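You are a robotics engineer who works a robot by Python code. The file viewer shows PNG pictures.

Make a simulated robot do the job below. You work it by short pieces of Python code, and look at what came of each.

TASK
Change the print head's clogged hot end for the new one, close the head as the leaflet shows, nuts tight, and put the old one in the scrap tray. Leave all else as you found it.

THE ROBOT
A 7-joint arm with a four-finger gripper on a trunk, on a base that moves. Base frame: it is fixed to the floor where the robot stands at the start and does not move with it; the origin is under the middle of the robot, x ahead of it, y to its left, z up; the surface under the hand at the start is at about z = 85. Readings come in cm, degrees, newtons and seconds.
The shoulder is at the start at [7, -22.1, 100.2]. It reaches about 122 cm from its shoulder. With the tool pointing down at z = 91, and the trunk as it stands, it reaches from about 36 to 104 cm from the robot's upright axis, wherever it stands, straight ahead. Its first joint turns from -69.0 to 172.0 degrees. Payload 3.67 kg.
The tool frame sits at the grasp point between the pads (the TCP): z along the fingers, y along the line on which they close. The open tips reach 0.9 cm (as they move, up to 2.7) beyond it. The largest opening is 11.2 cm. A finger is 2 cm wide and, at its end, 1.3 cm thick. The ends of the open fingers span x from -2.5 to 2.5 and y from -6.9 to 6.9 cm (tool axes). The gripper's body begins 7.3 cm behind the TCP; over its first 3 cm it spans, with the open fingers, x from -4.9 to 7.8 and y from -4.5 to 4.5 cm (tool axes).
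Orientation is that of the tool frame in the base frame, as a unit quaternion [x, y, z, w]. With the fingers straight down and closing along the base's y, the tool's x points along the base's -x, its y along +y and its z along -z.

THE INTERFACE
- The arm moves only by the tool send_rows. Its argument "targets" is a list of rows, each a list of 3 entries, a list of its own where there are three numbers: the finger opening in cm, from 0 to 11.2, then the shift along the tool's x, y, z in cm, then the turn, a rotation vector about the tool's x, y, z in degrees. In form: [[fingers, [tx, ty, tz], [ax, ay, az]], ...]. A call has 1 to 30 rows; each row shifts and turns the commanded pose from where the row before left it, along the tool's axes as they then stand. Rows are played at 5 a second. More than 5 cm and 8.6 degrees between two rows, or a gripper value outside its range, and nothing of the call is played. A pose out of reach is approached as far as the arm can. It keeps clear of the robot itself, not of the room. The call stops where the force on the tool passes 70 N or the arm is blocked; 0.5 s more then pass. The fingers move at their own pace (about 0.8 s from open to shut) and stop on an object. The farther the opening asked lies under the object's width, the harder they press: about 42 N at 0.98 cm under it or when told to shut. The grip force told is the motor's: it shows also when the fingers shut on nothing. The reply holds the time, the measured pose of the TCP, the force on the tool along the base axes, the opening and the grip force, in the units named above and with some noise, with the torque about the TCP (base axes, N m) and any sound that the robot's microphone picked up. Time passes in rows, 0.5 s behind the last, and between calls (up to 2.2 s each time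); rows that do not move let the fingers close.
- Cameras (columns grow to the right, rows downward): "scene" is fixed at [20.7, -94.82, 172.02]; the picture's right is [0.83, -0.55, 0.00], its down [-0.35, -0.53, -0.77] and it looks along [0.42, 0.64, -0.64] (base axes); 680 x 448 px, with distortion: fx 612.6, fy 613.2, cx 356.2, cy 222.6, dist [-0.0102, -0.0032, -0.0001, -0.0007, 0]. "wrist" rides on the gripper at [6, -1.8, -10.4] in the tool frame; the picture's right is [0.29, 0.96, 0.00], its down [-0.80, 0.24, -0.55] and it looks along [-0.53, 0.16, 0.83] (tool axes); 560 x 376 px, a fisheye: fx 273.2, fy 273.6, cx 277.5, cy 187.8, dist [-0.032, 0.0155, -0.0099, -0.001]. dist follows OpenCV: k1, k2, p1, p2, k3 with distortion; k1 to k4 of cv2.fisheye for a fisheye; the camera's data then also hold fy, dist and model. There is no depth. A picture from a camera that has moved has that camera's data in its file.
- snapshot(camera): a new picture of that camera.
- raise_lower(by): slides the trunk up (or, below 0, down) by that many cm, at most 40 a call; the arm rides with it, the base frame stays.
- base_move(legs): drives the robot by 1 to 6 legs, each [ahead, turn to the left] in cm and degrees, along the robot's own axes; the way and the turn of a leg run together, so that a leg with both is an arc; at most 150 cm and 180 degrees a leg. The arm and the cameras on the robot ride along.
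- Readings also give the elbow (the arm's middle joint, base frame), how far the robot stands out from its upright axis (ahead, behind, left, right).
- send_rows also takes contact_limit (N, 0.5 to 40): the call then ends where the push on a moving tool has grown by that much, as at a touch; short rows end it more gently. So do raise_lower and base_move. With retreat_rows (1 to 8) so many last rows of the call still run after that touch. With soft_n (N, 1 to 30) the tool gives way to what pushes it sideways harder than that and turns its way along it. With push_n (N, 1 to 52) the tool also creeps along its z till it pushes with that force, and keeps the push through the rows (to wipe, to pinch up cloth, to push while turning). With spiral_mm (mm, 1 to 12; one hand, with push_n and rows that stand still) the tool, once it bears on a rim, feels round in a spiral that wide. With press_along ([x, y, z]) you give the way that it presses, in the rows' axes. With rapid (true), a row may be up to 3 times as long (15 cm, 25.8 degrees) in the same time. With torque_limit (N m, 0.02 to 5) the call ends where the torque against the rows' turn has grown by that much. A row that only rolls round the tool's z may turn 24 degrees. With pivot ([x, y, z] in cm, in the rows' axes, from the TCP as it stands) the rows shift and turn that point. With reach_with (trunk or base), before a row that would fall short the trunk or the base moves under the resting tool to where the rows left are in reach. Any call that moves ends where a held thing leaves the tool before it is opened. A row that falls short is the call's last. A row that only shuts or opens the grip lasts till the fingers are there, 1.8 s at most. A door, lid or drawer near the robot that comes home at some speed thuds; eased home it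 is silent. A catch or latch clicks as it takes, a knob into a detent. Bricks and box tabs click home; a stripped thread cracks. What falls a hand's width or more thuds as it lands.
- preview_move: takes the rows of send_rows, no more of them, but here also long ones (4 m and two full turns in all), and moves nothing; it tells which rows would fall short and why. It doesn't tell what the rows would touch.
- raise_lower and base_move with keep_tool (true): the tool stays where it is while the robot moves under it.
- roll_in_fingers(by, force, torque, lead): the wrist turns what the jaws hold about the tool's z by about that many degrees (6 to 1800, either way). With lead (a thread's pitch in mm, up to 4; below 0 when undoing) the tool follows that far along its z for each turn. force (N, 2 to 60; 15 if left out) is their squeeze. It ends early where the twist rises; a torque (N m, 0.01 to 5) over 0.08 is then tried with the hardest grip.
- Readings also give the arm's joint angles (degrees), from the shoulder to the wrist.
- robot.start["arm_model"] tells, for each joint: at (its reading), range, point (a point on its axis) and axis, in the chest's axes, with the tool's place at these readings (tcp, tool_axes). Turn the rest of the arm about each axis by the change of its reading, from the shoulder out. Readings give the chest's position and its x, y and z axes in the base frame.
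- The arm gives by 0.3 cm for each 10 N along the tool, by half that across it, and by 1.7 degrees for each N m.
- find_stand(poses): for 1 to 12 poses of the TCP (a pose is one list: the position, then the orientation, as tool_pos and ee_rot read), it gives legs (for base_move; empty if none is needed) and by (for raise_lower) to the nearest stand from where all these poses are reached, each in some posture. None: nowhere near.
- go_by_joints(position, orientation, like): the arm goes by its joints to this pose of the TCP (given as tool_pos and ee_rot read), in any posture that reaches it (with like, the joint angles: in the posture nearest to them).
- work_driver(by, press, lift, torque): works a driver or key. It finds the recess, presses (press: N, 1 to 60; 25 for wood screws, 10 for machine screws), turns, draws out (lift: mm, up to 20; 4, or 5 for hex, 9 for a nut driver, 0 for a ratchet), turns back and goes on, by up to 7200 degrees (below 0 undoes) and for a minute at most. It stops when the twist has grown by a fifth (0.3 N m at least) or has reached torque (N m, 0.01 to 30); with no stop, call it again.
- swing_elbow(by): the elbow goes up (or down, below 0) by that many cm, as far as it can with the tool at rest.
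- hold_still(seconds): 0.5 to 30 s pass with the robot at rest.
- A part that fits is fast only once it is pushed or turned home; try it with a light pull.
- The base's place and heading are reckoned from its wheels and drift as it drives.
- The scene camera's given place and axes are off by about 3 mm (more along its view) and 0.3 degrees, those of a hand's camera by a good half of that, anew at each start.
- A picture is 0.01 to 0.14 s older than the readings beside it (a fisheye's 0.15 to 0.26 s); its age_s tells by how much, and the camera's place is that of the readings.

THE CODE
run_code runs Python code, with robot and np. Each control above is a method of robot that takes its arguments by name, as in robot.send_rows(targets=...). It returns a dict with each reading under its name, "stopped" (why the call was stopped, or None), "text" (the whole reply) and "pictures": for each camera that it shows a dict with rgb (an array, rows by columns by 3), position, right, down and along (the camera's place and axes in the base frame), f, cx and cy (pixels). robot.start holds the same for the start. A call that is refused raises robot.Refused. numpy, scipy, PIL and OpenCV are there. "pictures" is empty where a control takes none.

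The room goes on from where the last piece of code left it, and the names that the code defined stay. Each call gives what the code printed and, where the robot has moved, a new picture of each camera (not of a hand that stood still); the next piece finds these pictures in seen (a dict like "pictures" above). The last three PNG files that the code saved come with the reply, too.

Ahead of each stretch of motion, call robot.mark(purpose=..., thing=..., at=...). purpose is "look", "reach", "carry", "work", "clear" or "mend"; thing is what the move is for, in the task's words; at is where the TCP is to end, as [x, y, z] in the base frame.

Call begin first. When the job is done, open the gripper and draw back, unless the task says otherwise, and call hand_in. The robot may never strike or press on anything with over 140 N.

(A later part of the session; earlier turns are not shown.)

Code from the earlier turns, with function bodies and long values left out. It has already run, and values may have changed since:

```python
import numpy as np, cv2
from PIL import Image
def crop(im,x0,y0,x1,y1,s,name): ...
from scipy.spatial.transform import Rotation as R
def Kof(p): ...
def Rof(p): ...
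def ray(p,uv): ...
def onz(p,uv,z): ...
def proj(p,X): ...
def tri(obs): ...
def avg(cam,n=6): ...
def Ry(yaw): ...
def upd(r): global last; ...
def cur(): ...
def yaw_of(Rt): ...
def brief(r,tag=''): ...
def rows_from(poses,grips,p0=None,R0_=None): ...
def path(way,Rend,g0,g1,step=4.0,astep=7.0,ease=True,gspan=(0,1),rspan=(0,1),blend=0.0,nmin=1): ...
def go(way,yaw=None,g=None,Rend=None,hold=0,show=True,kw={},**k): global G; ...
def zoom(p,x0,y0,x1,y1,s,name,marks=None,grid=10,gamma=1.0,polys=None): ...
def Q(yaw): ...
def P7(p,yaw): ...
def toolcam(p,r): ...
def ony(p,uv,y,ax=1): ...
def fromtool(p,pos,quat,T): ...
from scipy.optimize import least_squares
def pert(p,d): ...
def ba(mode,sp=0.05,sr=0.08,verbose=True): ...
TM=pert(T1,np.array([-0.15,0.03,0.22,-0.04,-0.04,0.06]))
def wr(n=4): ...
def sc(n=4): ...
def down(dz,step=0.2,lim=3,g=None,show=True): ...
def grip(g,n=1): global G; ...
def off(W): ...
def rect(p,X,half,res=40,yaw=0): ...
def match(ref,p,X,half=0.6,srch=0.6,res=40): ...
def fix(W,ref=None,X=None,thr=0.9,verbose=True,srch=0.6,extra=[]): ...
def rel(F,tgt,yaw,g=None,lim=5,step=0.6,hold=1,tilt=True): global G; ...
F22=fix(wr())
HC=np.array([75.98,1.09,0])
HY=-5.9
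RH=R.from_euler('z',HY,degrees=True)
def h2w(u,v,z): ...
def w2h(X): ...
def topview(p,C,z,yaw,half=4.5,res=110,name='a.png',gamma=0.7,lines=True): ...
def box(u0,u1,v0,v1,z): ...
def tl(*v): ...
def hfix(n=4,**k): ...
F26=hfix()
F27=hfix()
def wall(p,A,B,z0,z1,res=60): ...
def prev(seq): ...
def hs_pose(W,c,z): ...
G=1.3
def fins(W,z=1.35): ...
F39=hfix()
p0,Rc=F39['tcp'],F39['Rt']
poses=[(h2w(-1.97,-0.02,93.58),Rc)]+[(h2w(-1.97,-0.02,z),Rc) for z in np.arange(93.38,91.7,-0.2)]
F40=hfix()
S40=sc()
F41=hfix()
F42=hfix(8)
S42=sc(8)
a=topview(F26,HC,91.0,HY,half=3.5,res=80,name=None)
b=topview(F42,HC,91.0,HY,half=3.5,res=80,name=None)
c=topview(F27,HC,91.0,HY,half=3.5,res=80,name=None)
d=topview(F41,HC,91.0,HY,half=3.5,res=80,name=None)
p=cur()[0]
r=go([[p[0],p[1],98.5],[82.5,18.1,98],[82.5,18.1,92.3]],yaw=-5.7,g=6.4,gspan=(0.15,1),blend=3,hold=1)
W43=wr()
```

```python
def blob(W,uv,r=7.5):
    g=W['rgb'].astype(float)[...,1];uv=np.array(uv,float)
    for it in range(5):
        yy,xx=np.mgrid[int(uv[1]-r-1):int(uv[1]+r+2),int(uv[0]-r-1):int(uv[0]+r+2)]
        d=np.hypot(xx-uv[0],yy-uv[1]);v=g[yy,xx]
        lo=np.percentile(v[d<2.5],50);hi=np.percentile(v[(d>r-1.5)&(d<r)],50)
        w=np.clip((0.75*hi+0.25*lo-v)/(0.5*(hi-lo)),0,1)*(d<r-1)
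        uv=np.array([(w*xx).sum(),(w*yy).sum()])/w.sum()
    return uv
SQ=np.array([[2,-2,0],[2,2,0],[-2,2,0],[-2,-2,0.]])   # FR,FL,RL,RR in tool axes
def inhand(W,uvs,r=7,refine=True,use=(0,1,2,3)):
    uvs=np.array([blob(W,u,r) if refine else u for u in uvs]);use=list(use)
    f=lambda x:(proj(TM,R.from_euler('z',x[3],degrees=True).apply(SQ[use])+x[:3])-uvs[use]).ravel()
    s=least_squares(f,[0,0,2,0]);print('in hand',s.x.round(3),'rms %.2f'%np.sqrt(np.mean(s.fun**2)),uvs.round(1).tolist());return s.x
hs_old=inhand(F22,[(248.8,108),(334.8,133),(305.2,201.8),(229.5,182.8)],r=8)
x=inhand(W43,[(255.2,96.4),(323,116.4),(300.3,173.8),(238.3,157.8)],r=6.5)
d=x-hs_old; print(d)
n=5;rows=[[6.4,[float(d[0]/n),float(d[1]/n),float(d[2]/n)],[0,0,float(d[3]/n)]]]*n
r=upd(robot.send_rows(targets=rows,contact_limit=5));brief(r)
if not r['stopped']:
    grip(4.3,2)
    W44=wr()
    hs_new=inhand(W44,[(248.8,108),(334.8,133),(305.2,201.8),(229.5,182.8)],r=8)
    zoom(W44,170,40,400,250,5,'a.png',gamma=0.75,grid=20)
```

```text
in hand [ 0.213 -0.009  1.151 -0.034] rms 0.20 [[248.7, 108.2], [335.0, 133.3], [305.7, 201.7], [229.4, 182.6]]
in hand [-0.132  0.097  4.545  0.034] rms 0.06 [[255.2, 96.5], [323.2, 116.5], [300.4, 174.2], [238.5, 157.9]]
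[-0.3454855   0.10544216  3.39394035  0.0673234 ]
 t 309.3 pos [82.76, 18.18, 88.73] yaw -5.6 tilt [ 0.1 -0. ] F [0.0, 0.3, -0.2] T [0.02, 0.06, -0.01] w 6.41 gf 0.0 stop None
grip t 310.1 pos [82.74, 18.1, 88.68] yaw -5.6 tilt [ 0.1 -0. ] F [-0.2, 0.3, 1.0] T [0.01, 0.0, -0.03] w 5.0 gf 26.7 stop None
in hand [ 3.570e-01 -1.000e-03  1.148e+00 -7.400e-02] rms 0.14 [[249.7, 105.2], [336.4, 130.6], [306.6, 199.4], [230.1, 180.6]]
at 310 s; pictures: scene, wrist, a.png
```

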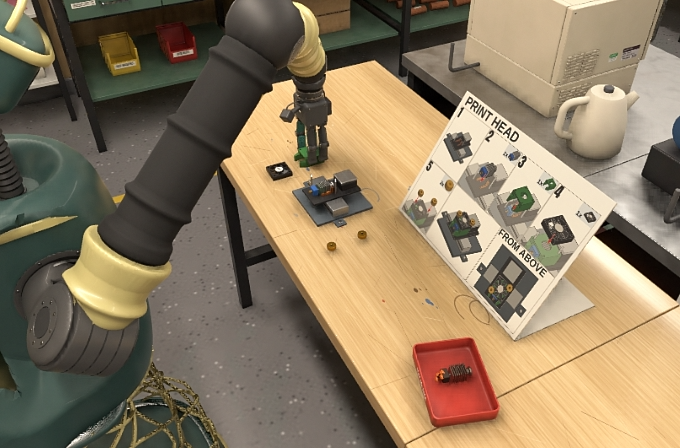

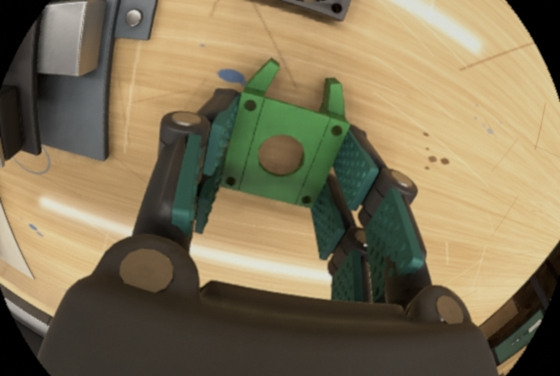

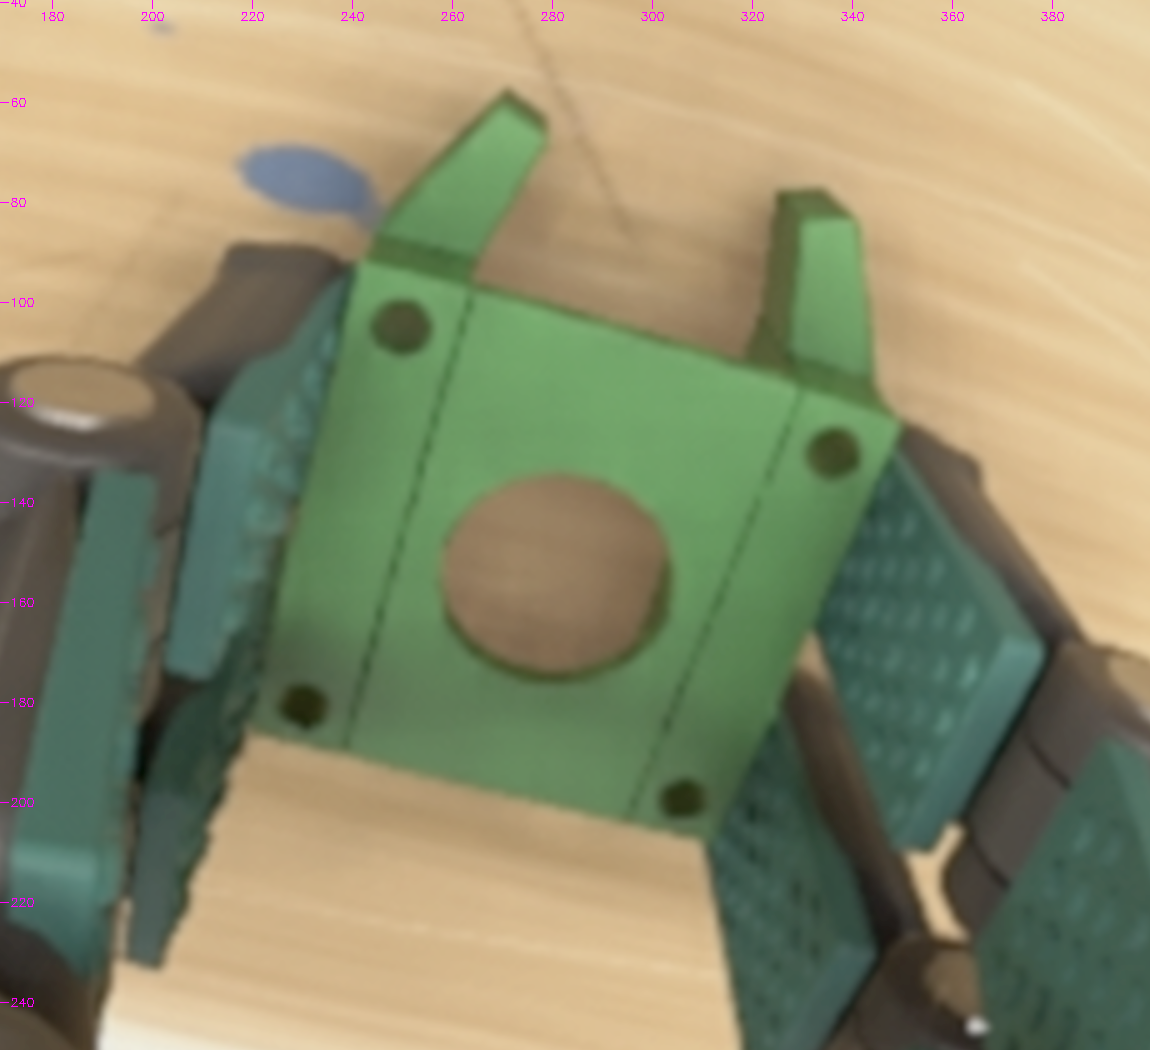

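```python
OFFS=np.array([-0.05,0.15,0])   # reading minus picture fix, since the base moved
p=cur()[0];T=h2w(0.40,0.01,97.6)+OFFS
robot.mark(purpose='carry',thing='shroud',at=[float(x) for x in h2w(0.4,0.01,92.3)])
r=go([[p[0],p[1],100.5],[T[0],T[1],100.8],T],yaw=-5.75,blend=3,hold=1)
F45=hfix();S45=sc()
hs_new=inhand(F45,[(249.7,105.2),(336.4,130.6),(306.6,199.4),(230.1,180.6)],r=8)
def partpos(F,h,dz):
    c=F['tcp']+F['Rt'].apply([h[0],h[1],h[2]+dz]);o=w2h(c);print('   part at',o.round(2).tolist(),'yaw err %.2f'%(yaw_of(F['Rt'])-h[3]-HY));return o
partpos(F45,hs_new,2.65)
zoom(F45,170,20,400,230,5,'a.png',gamma=0.75,grid=20)
zoom(S45,290,140,360,210,14,'b.png',gamma=0.6)
```

```text
t 313.0 pos [76.37, 1.38, 97.92] yaw -5.6 tilt [ 0.1 -0. ] F [-0.3, 0.1, 0.3] T [0.01, 0.03, -0.02] w 5.0 gf 26.2 stop None
fix tcp [76.5   1.13 97.93] yaw -5.90 tilt [0.   0.14] d [ 0.07 -0.22  0.06 -0.02 -0.02 -0.06] res {'scrR': 0.1, 'tabR': 0.0, 'plFR': 0.1, 'plFL': 0.1, 'carFR': 0.2, 'carFL': 0.1, 'tabL': 0.1, 'motRL': 0.3}
   head frame u,v,z [5.100e-01 9.000e-02 9.793e+01]
in hand [ 0.36   0.002  1.152 -0.13 ] rms 0.16 [[249.7, 105.1], [336.4, 130.5], [306.8, 199.3], [230.3, 180.6]]
   part at [0.15, 0.1, 94.13] yaw err 0.13
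at 313 s; pictures: scene, wrist, a.png, b.png
```

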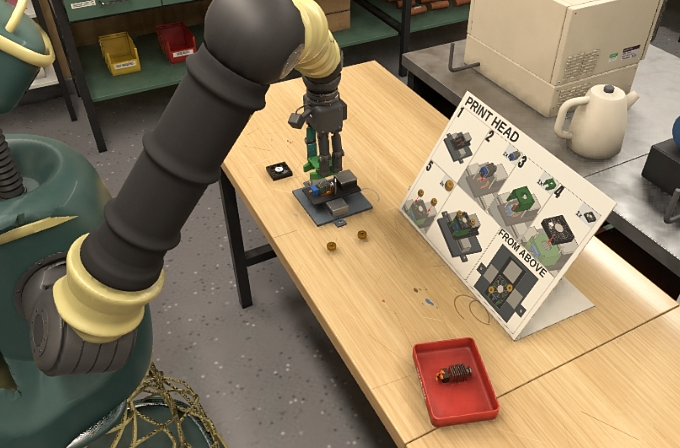

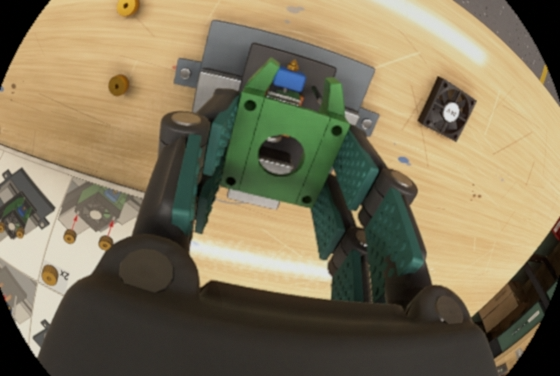

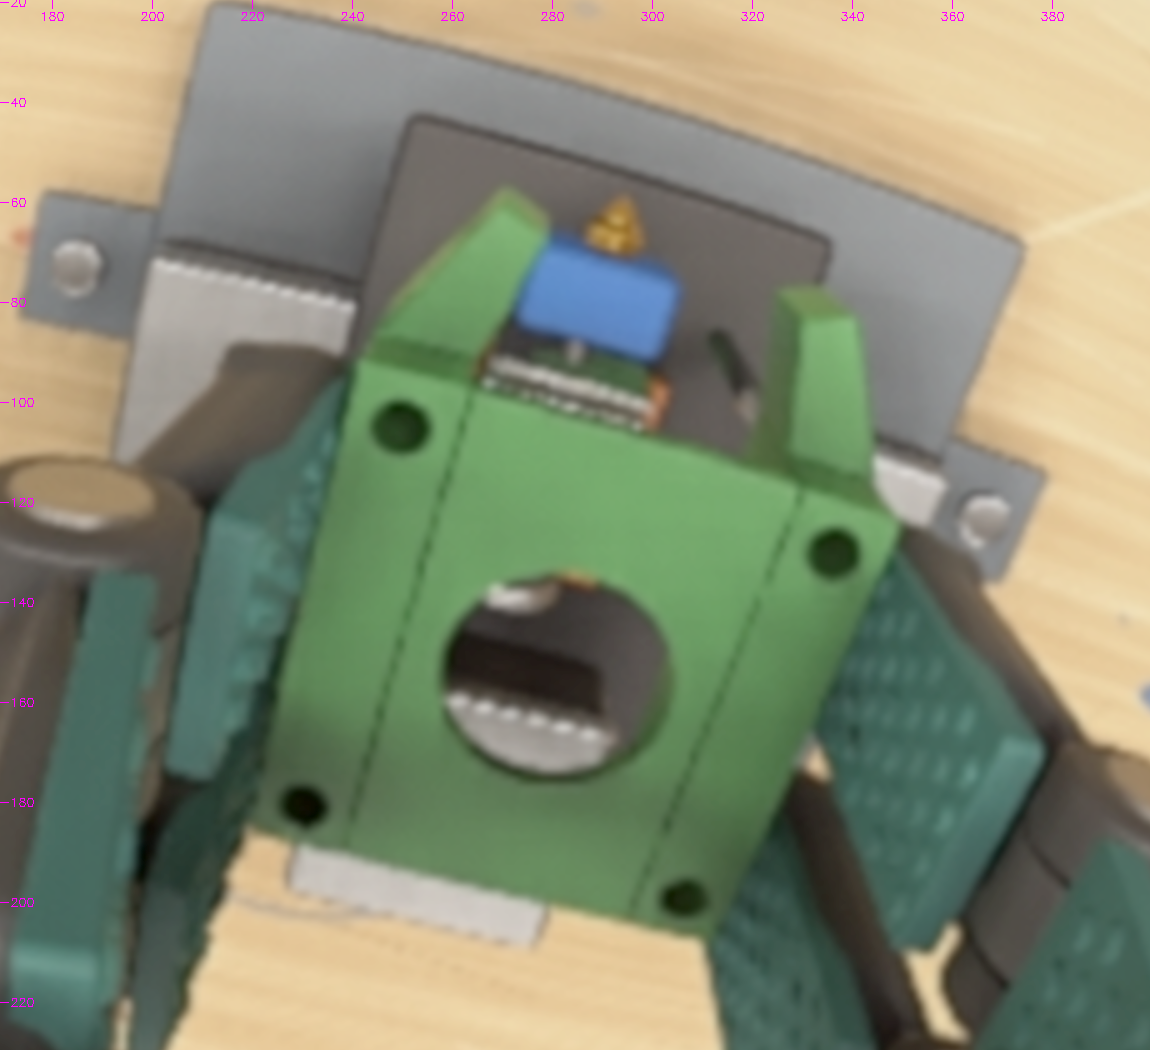

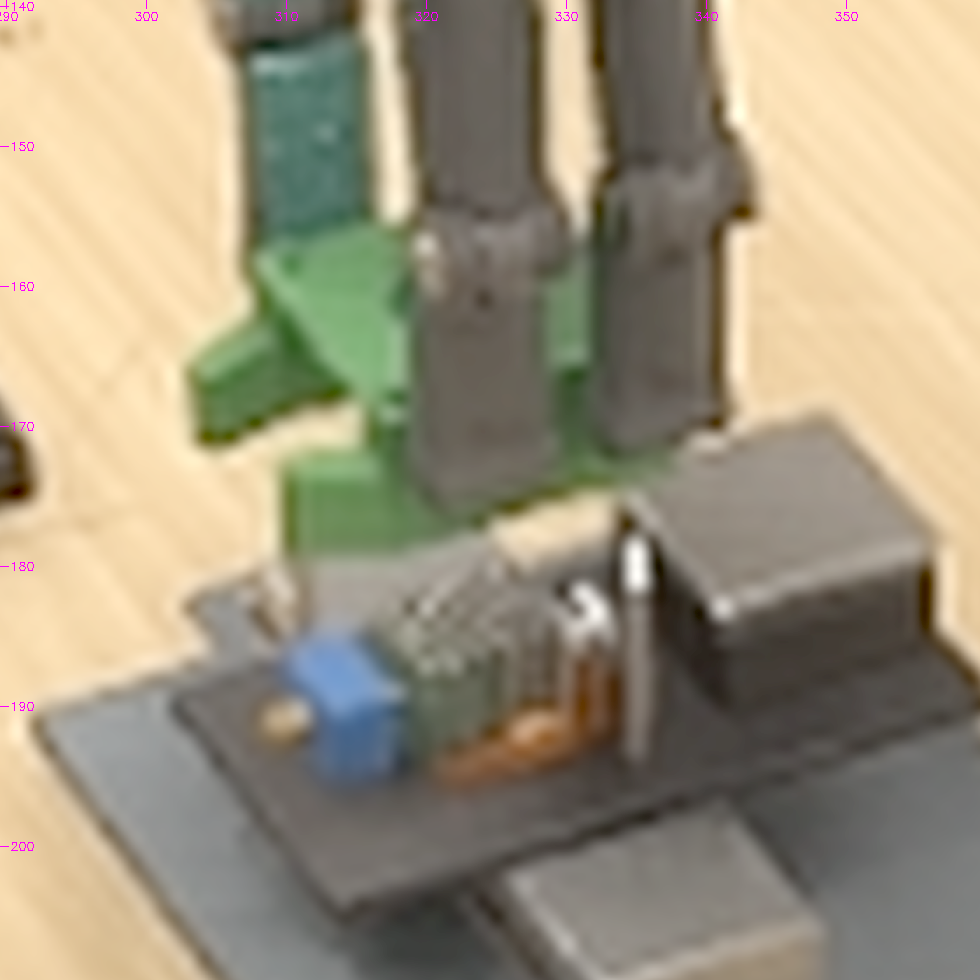

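```python
def nudge(F,du,dv,dz,lim=4,step=0.25,hold=1,first=False,**kw):
    D=RH.apply([du,dv,0]);n=max(1,int(np.ceil(abs(dz)/step-1e-6)))
    poses=[(F['tcp']+(D if first else D*(i+1)/n)+[0,0,dz*(i+1)/n],F['Rt']) for i in range(n)]
    rows=rows_from(poses,[G]*n,F['tcp'],F['Rt'])+[[G,[0,0,0],[0,0,0]]]*hold
    r=upd(robot.send_rows(targets=rows,contact_limit=lim,**kw));brief(r,'nudge');return r
r=nudge(F45,-0.11,-0.07,-1.05,first=True)
F46=hfix();o=partpos(F46,hs_new,2.65)
```

```text
nudge t 314.4 pos [76.37, 1.31, 96.93] yaw -5.6 tilt [ 0.1 -0. ] F [-0.7, -0.3, -0.7] T [-0.02, 0.0, 0.0] w 5.0 gf 26.0 stop None
fix tcp [76.43  1.09 96.98] yaw -5.87 tilt [-0.04  0.12] d [ 0.07 -0.18  0.07 -0.    0.01 -0.15] res {'scrR': 0.2, 'tabR': 0.1, 'plFR': 0.1, 'plFL': 0.1, 'carFR': 0.0, 'carFL': 0.1, 'tabL': 0.0, 'motRL': 0.0}
   head frame u,v,z [4.500e-01 5.000e-02 9.698e+01]
   part at [0.09, 0.06, 93.18] yaw err 0.16
at 314 s; pictures: scene, wrist
```

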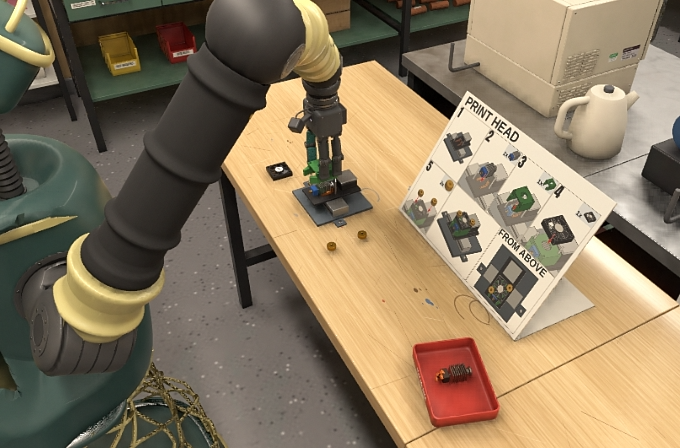

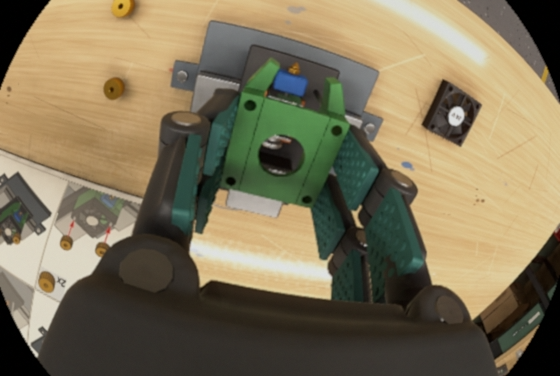

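```python
r=nudge(F46,-0.05,-0.04,-5.1,lim=6,step=0.25,hold=0,first=True);print(r['text'])
F47=hfix();S47=sc()
h=inhand(F47,[(249.7,105.2),(336.4,130.6),(306.6,199.4),(230.1,180.6)],r=8,use=(0,2))
o=partpos(F47,hs_new,2.65)
zoom(F47,170,40,400,250,5,'a.png',gamma=0.75,grid=20)
zoom(S47,290,150,360,210,14,'b.png',gamma=0.6)
```

```text
nudge t 316.4 pos [76.42, 1.23, 95.61] yaw -5.6 tilt [ 0.1 -0. ] F [-0.1, 0.3, -0.3] T [0.03, 0.01, 0.04] w 5.0 gf 26.6 stop stopped in row 8: the force on the tool changed by as much as was asked; the commanded pose now lies on the row's line, as far along as the tool got
time_s: 316.4
tool_pos: [76.42, 1.23, 95.61]
ee_rot: [0.049, 0.999, 0.0, 0.001]
ft_force: [-0.1, 0.3, -0.3]
ft_torque: [0.03, 0.01, 0.04]
grip_width: 5.0
finger_force: 26.6
joint angles: [148.0, 11.6, 39.5, 110.2, -34.6, -55.3, 58.2]
elbow: [49.44, -30.3, 142.42]
joints allow a turn about the tool's z of: [130.0, -260.0]
trunk travel left (down, up): [-45.3, 38.7]
robot x, y, heading: [13.01, 0.1, -0.0]
stands out: [70.0, 28.0, 30.0, 38.8]
chest position: [13.25, -0.02, 100.46]
chest axes: [[1.0, 0.0, -0.0003], [0.0, 1.0, 0.0001], [0.0003, -0.0001, 1.0]]
stopped in row 8: the force on the tool changed by as much as was asked; the commanded pose now lies on the row's line, as far along as the tool got
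fix tcp [76.44  1.02 95.7 ] yaw -5.85 tilt [-0.08  0.21] d [ 0.03 -0.15  0.11  0.03  0.03 -0.01] res {'scrR': 0.1, 'tabR': 0.2, 'plFR': 0.1, 'plFL': 0.1, 'carFR': 0.1, 'carFL': 0.2, 'tabL': 0.1, 'motRR': 0.2, 'motRL': 0.2, 'carRL': 0.3}
   head frame u,v,z [ 4.70e-01 -2.00e-02  9.57e+01]
in hand [ 0.351  0.003  1.177 -0.221] rms 0.00 [[249.8, 105.1], [336.4, 130.6], [306.6, 199.4], [230.2, 180.5]]
   part at [0.1, -0.0, 91.89] yaw err 0.18
at 316 s; pictures: scene, wrist, a.png, b.png
```

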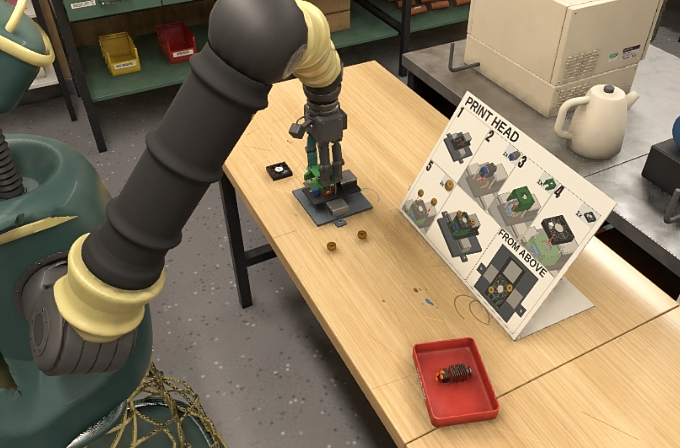

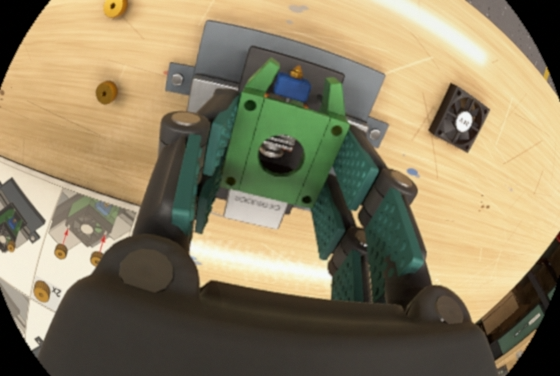

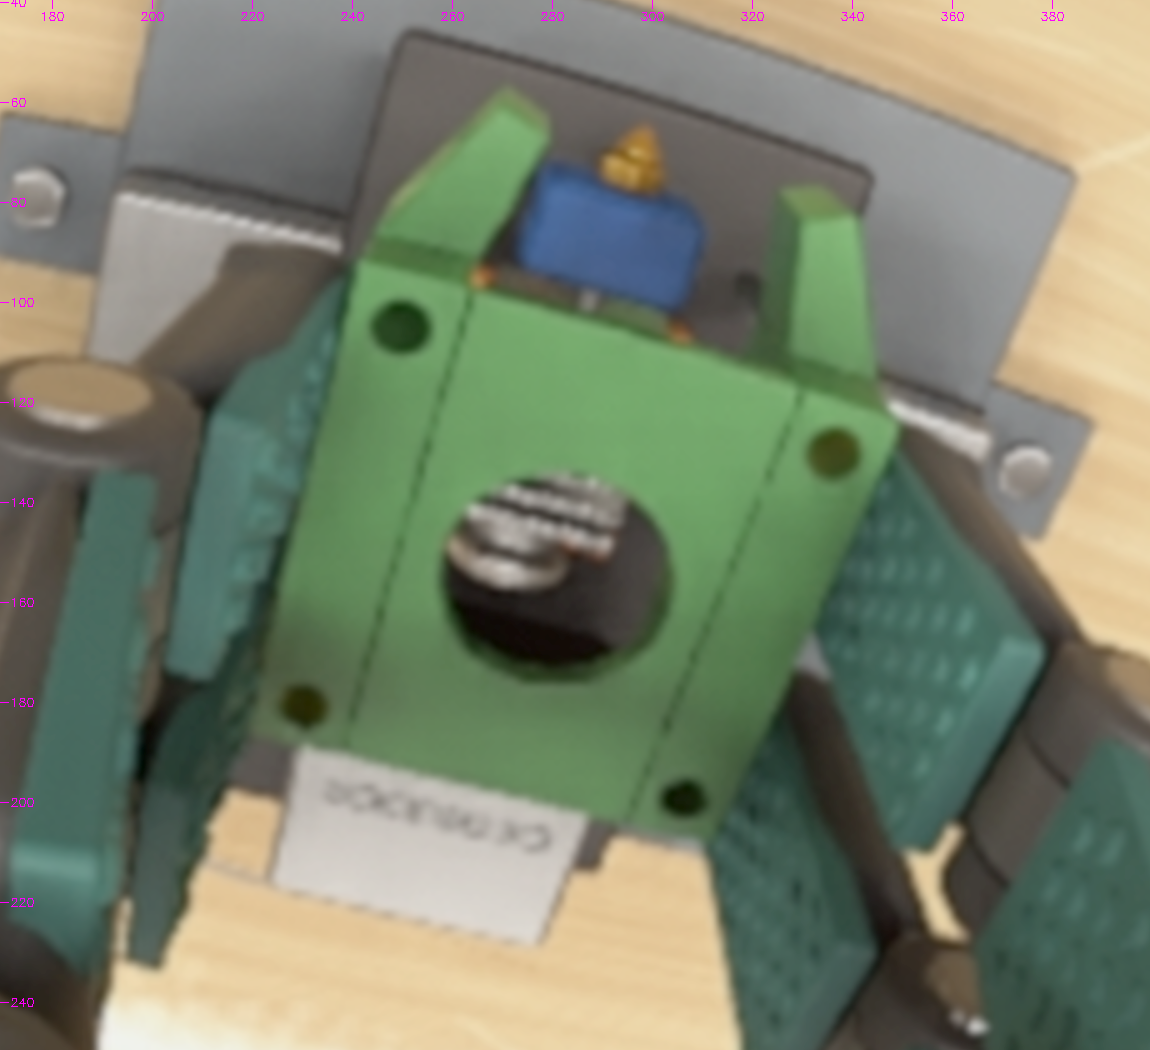

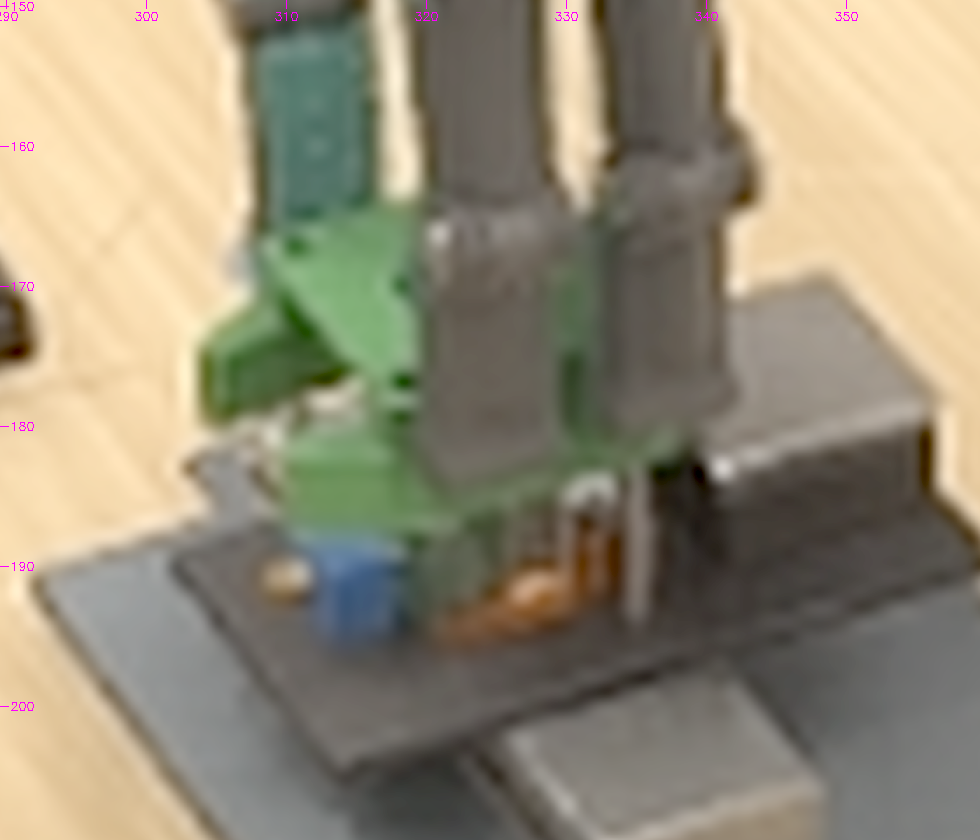

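```python
r=upd(robot.send_rows(targets=[[G,[0.12,0.0,-0.03],[0,0,0]]]+[[G,[0,0,0.2],[0,0,0]]]*19,contact_limit=6));brief(r)
F48=hfix();S48=sc()
o=partpos(F48,hs_new,2.65)
zoom(F48,170,40,400,250,5,'a.png',gamma=0.75,grid=20)
zoom(S48,290,150,360,210,14,'b.png',gamma=0.6)
```

```text
t 318.1 pos [76.32, 1.15, 94.93] yaw -5.5 tilt [0.4 0.3] F [4.5, 2.4, -2.2] T [0.12, -0.15, 0.05] w 5.0 gf 26.8 stop stopped in row 6: the force on the tool changed by as much as was asked; the commanded pose now lies on the row's line, as far along as the tool got
fix tcp [76.34  1.   95.05] yaw -5.80 tilt [0.12 0.39] d [ 0.03 -0.19  0.15 -0.04  0.06 -0.05] res {'scrR': 0.4, 'tabR': 0.2, 'plFR': 0.0, 'plFL': 0.1, 'carFR': 0.2, 'carFL': 0.3, 'tabL': 0.1, 'motRL': 0.1, 'carRL': 0.4}
   head frame u,v,z [ 3.600e-01 -6.000e-02  9.505e+01]
   part at [0.01, -0.03, 91.25] yaw err 0.23
at 318 s; pictures: scene, wrist, a.png, b.png
```

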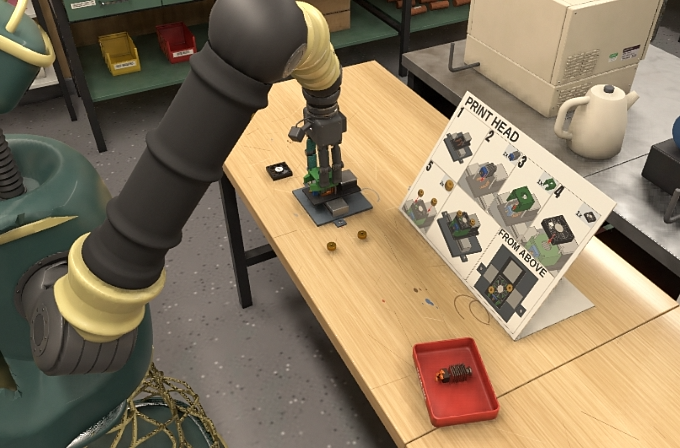

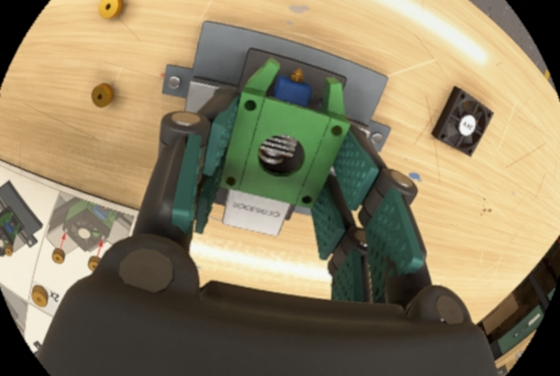

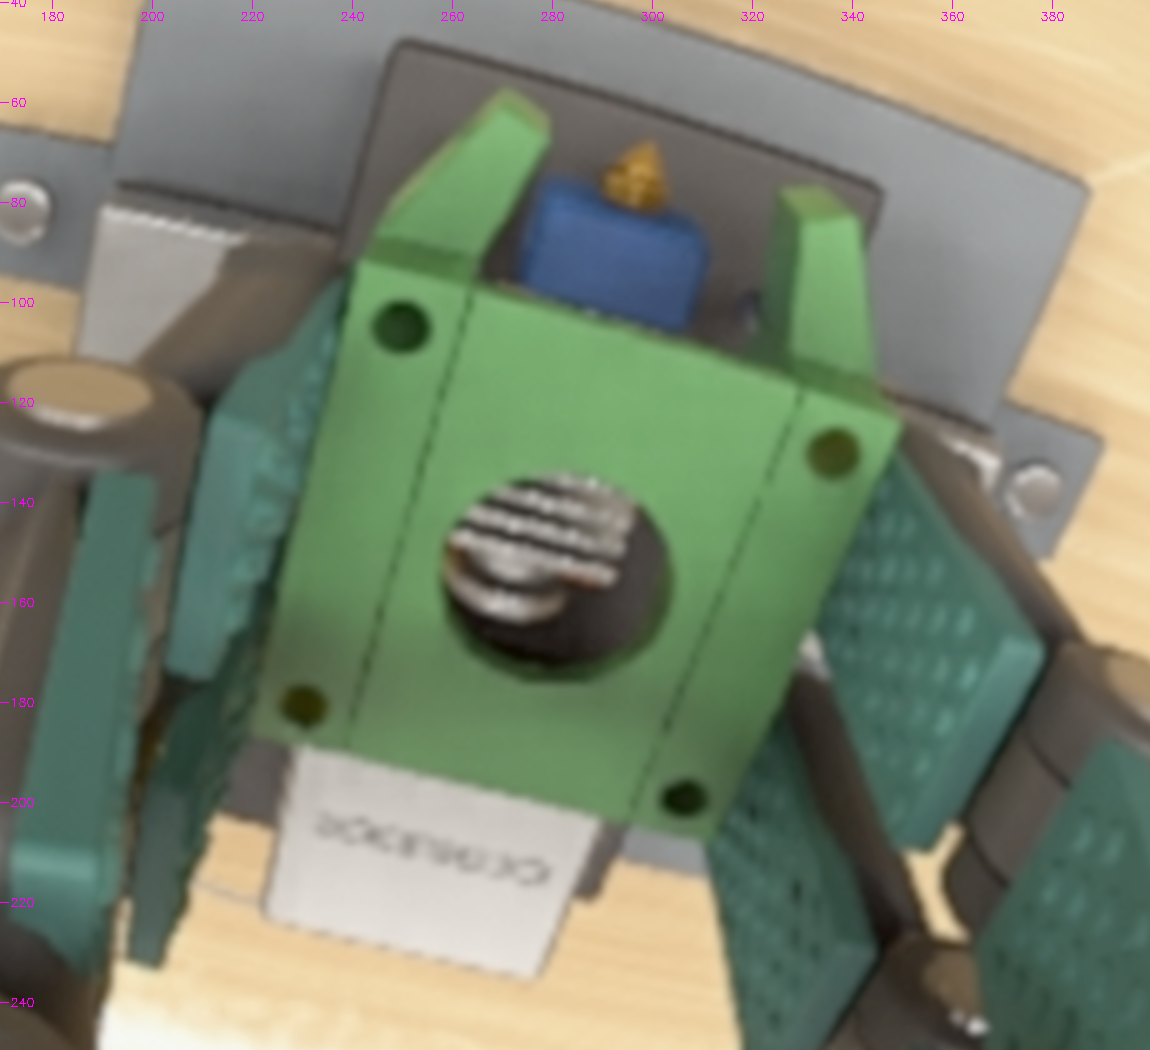

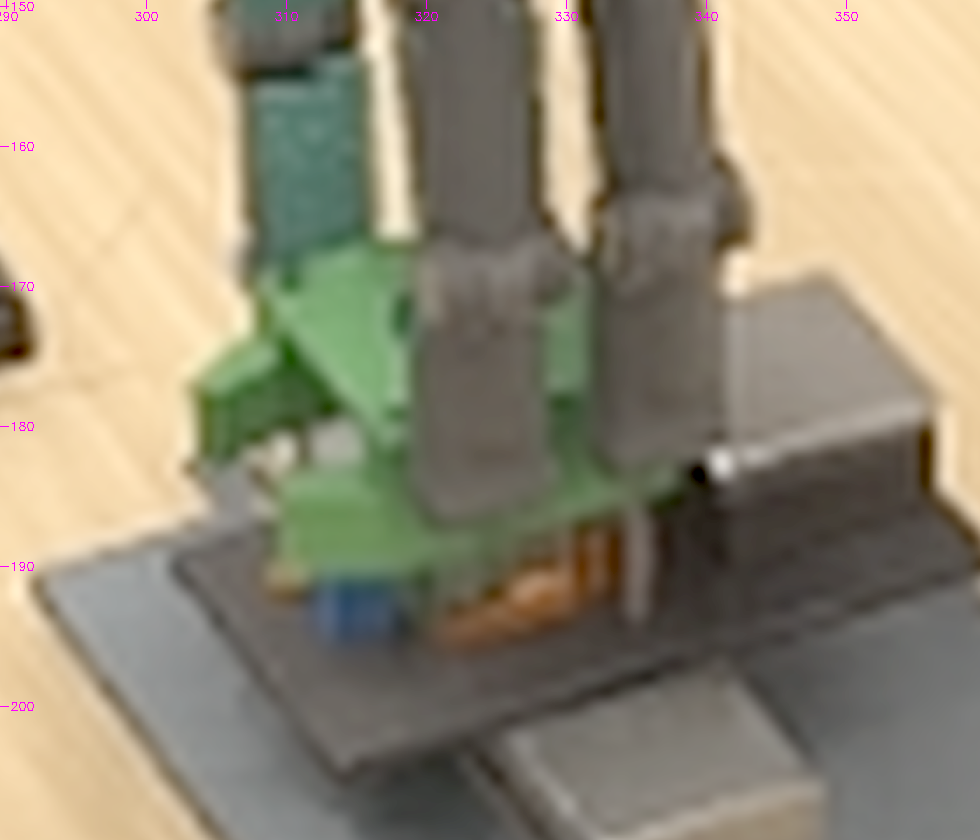

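```python
r=nudge(F48,0.065,0.045,-3.2,lim=10,step=0.2,hold=0,first=True)
F49=hfix();S49=sc()
o=partpos(F49,hs_new,2.65)
zoom(F49,170,40,400,250,5,'a.png',gamma=0.75,grid=20)
zoom(S49,290,150,360,210,14,'b.png',gamma=0.6)
```

```text
nudge t 321.6 pos [76.12, 1.23, 92.3] yaw -5.6 tilt [-0.1  0.1] F [5.7, 0.4, 8.0] T [-0.02, 0.1, 0.01] w 5.0 gf 26.3 stop None
fix tcp [76.33  1.02 92.33] yaw -5.78 tilt [0.08 0.23] d [ 0.17 -0.17  0.02 -0.02 -0.04 -0.08] res {'scrR': 0.1, 'tabR': 0.4, 'plFR': 0.1, 'plFL': 0.1, 'carFR': 0.1, 'carFL': 0.0, 'tabL': 0.2}
   head frame u,v,z [ 3.500e-01 -3.000e-02  9.233e+01]
   part at [-0.0, -0.02, 88.52] yaw err 0.25
at 322 s; pictures: scene, wrist, a.png, b.png
```

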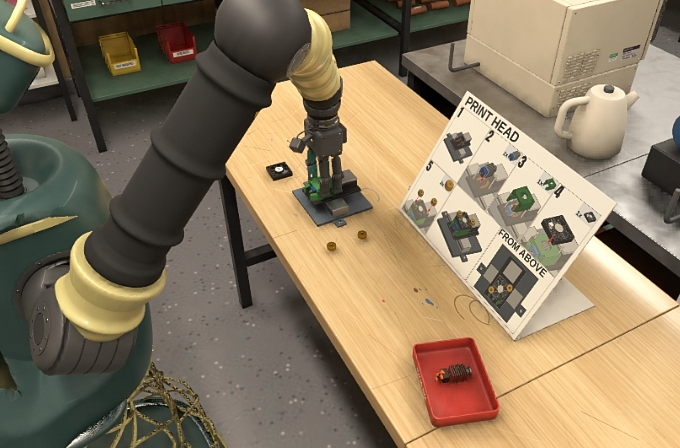

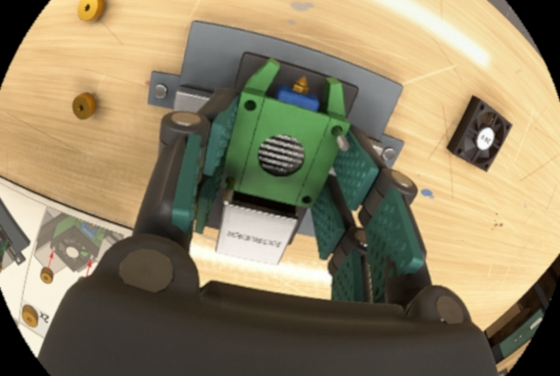

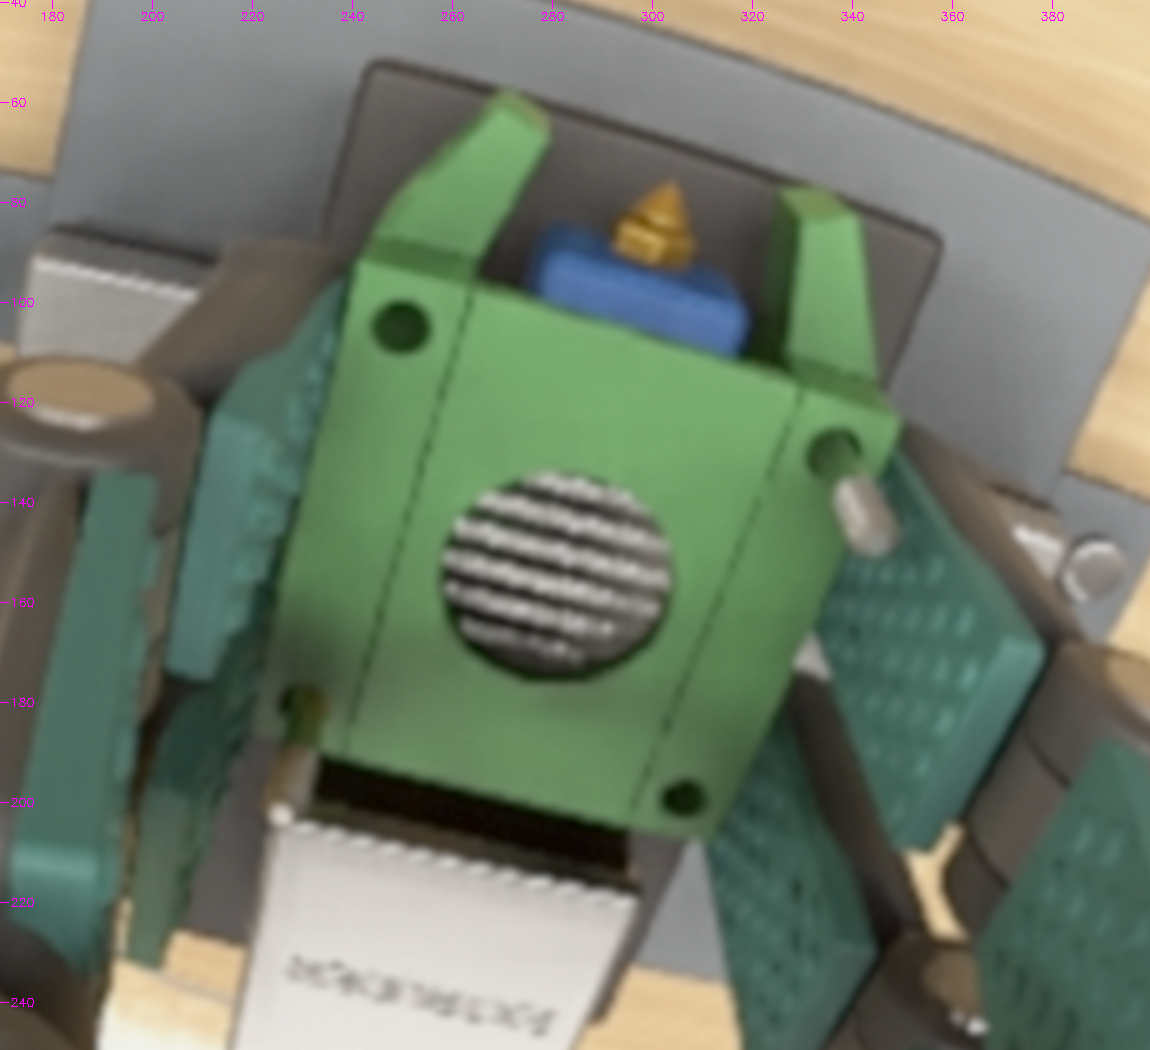

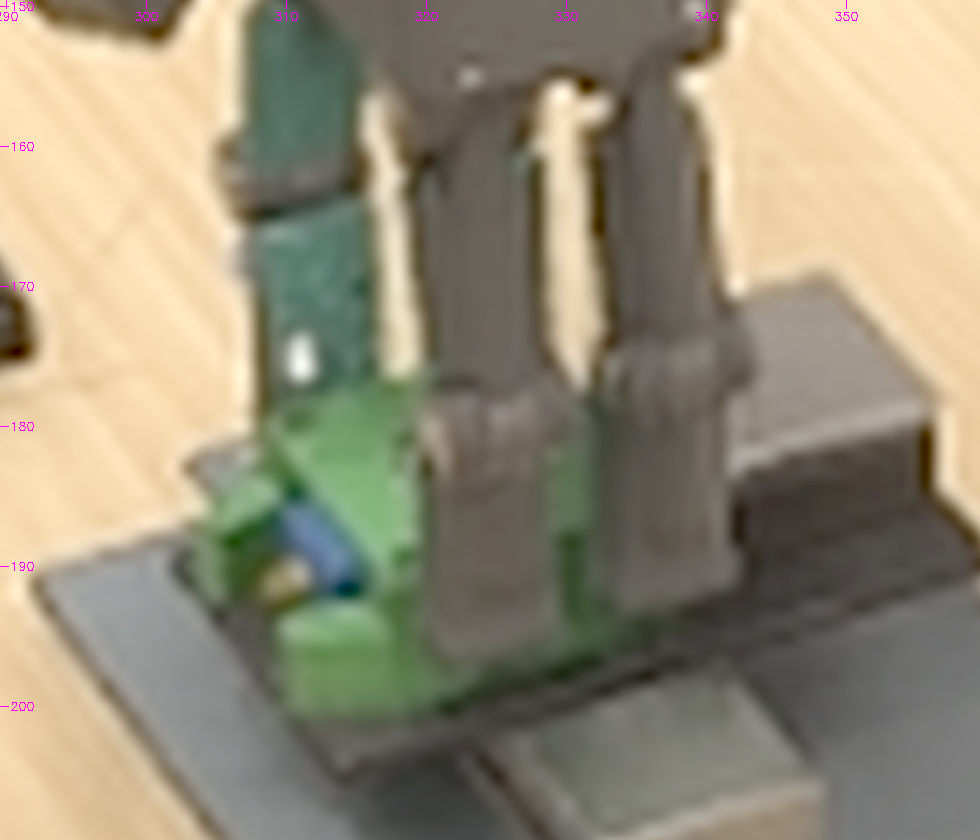

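```python
robot.mark(purpose='clear',thing='shroud',at=[76.3,1.2,97])
grip(6.4)
F50=hfix()
p=cur()[0]
robot.mark(purpose='reach',thing='fan',at=[73.0,17.65,88.05])
r=go([[p[0],p[1],98.5],[73.0,17.65,98],[73.0,17.65,91.2]],yaw=-5.9,g=6.4,blend=3,hold=1)
W51=wr();S51=sc(8)
zoom(W51,170,40,400,250,5,'a.png',gamma=0.75,grid=20)
zoom(S51,295,165,345,210,20,'b.png',gamma=0.6)
```

```text
grip t 322.6 pos [76.13, 1.19, 92.28] yaw -5.6 tilt [-0.1  0.1] F [0.0, -0.9, -0.5] T [0.03, 0.03, 0.04] w 6.43 gf 0.1 stop None
fix tcp [76.34  0.99 92.29] yaw -5.81 tilt [-0.01  0.23] d [ 0.17 -0.16  0.01 -0.03  0.01 -0.08] res {'scrR': 0.0, 'tabR': 0.5, 'plFR': 0.1, 'plFL': 0.1, 'carFR': 0.2, 'carFL': 0.0, 'tabL': 0.1, 'carRR': 0.2}
   head frame u,v,z [ 3.700e-01 -7.000e-02  9.229e+01]
 t 325.0 pos [73.09, 17.32, 91.06] yaw -6.0 tilt [-0.1 -0.1] F [-0.7, 0.2, 0.7] T [0.01, 0.01, -0.01] w 6.43 gf 0.1 stop None
at 325 s; pictures: scene, wrist, a.png, b.png
```

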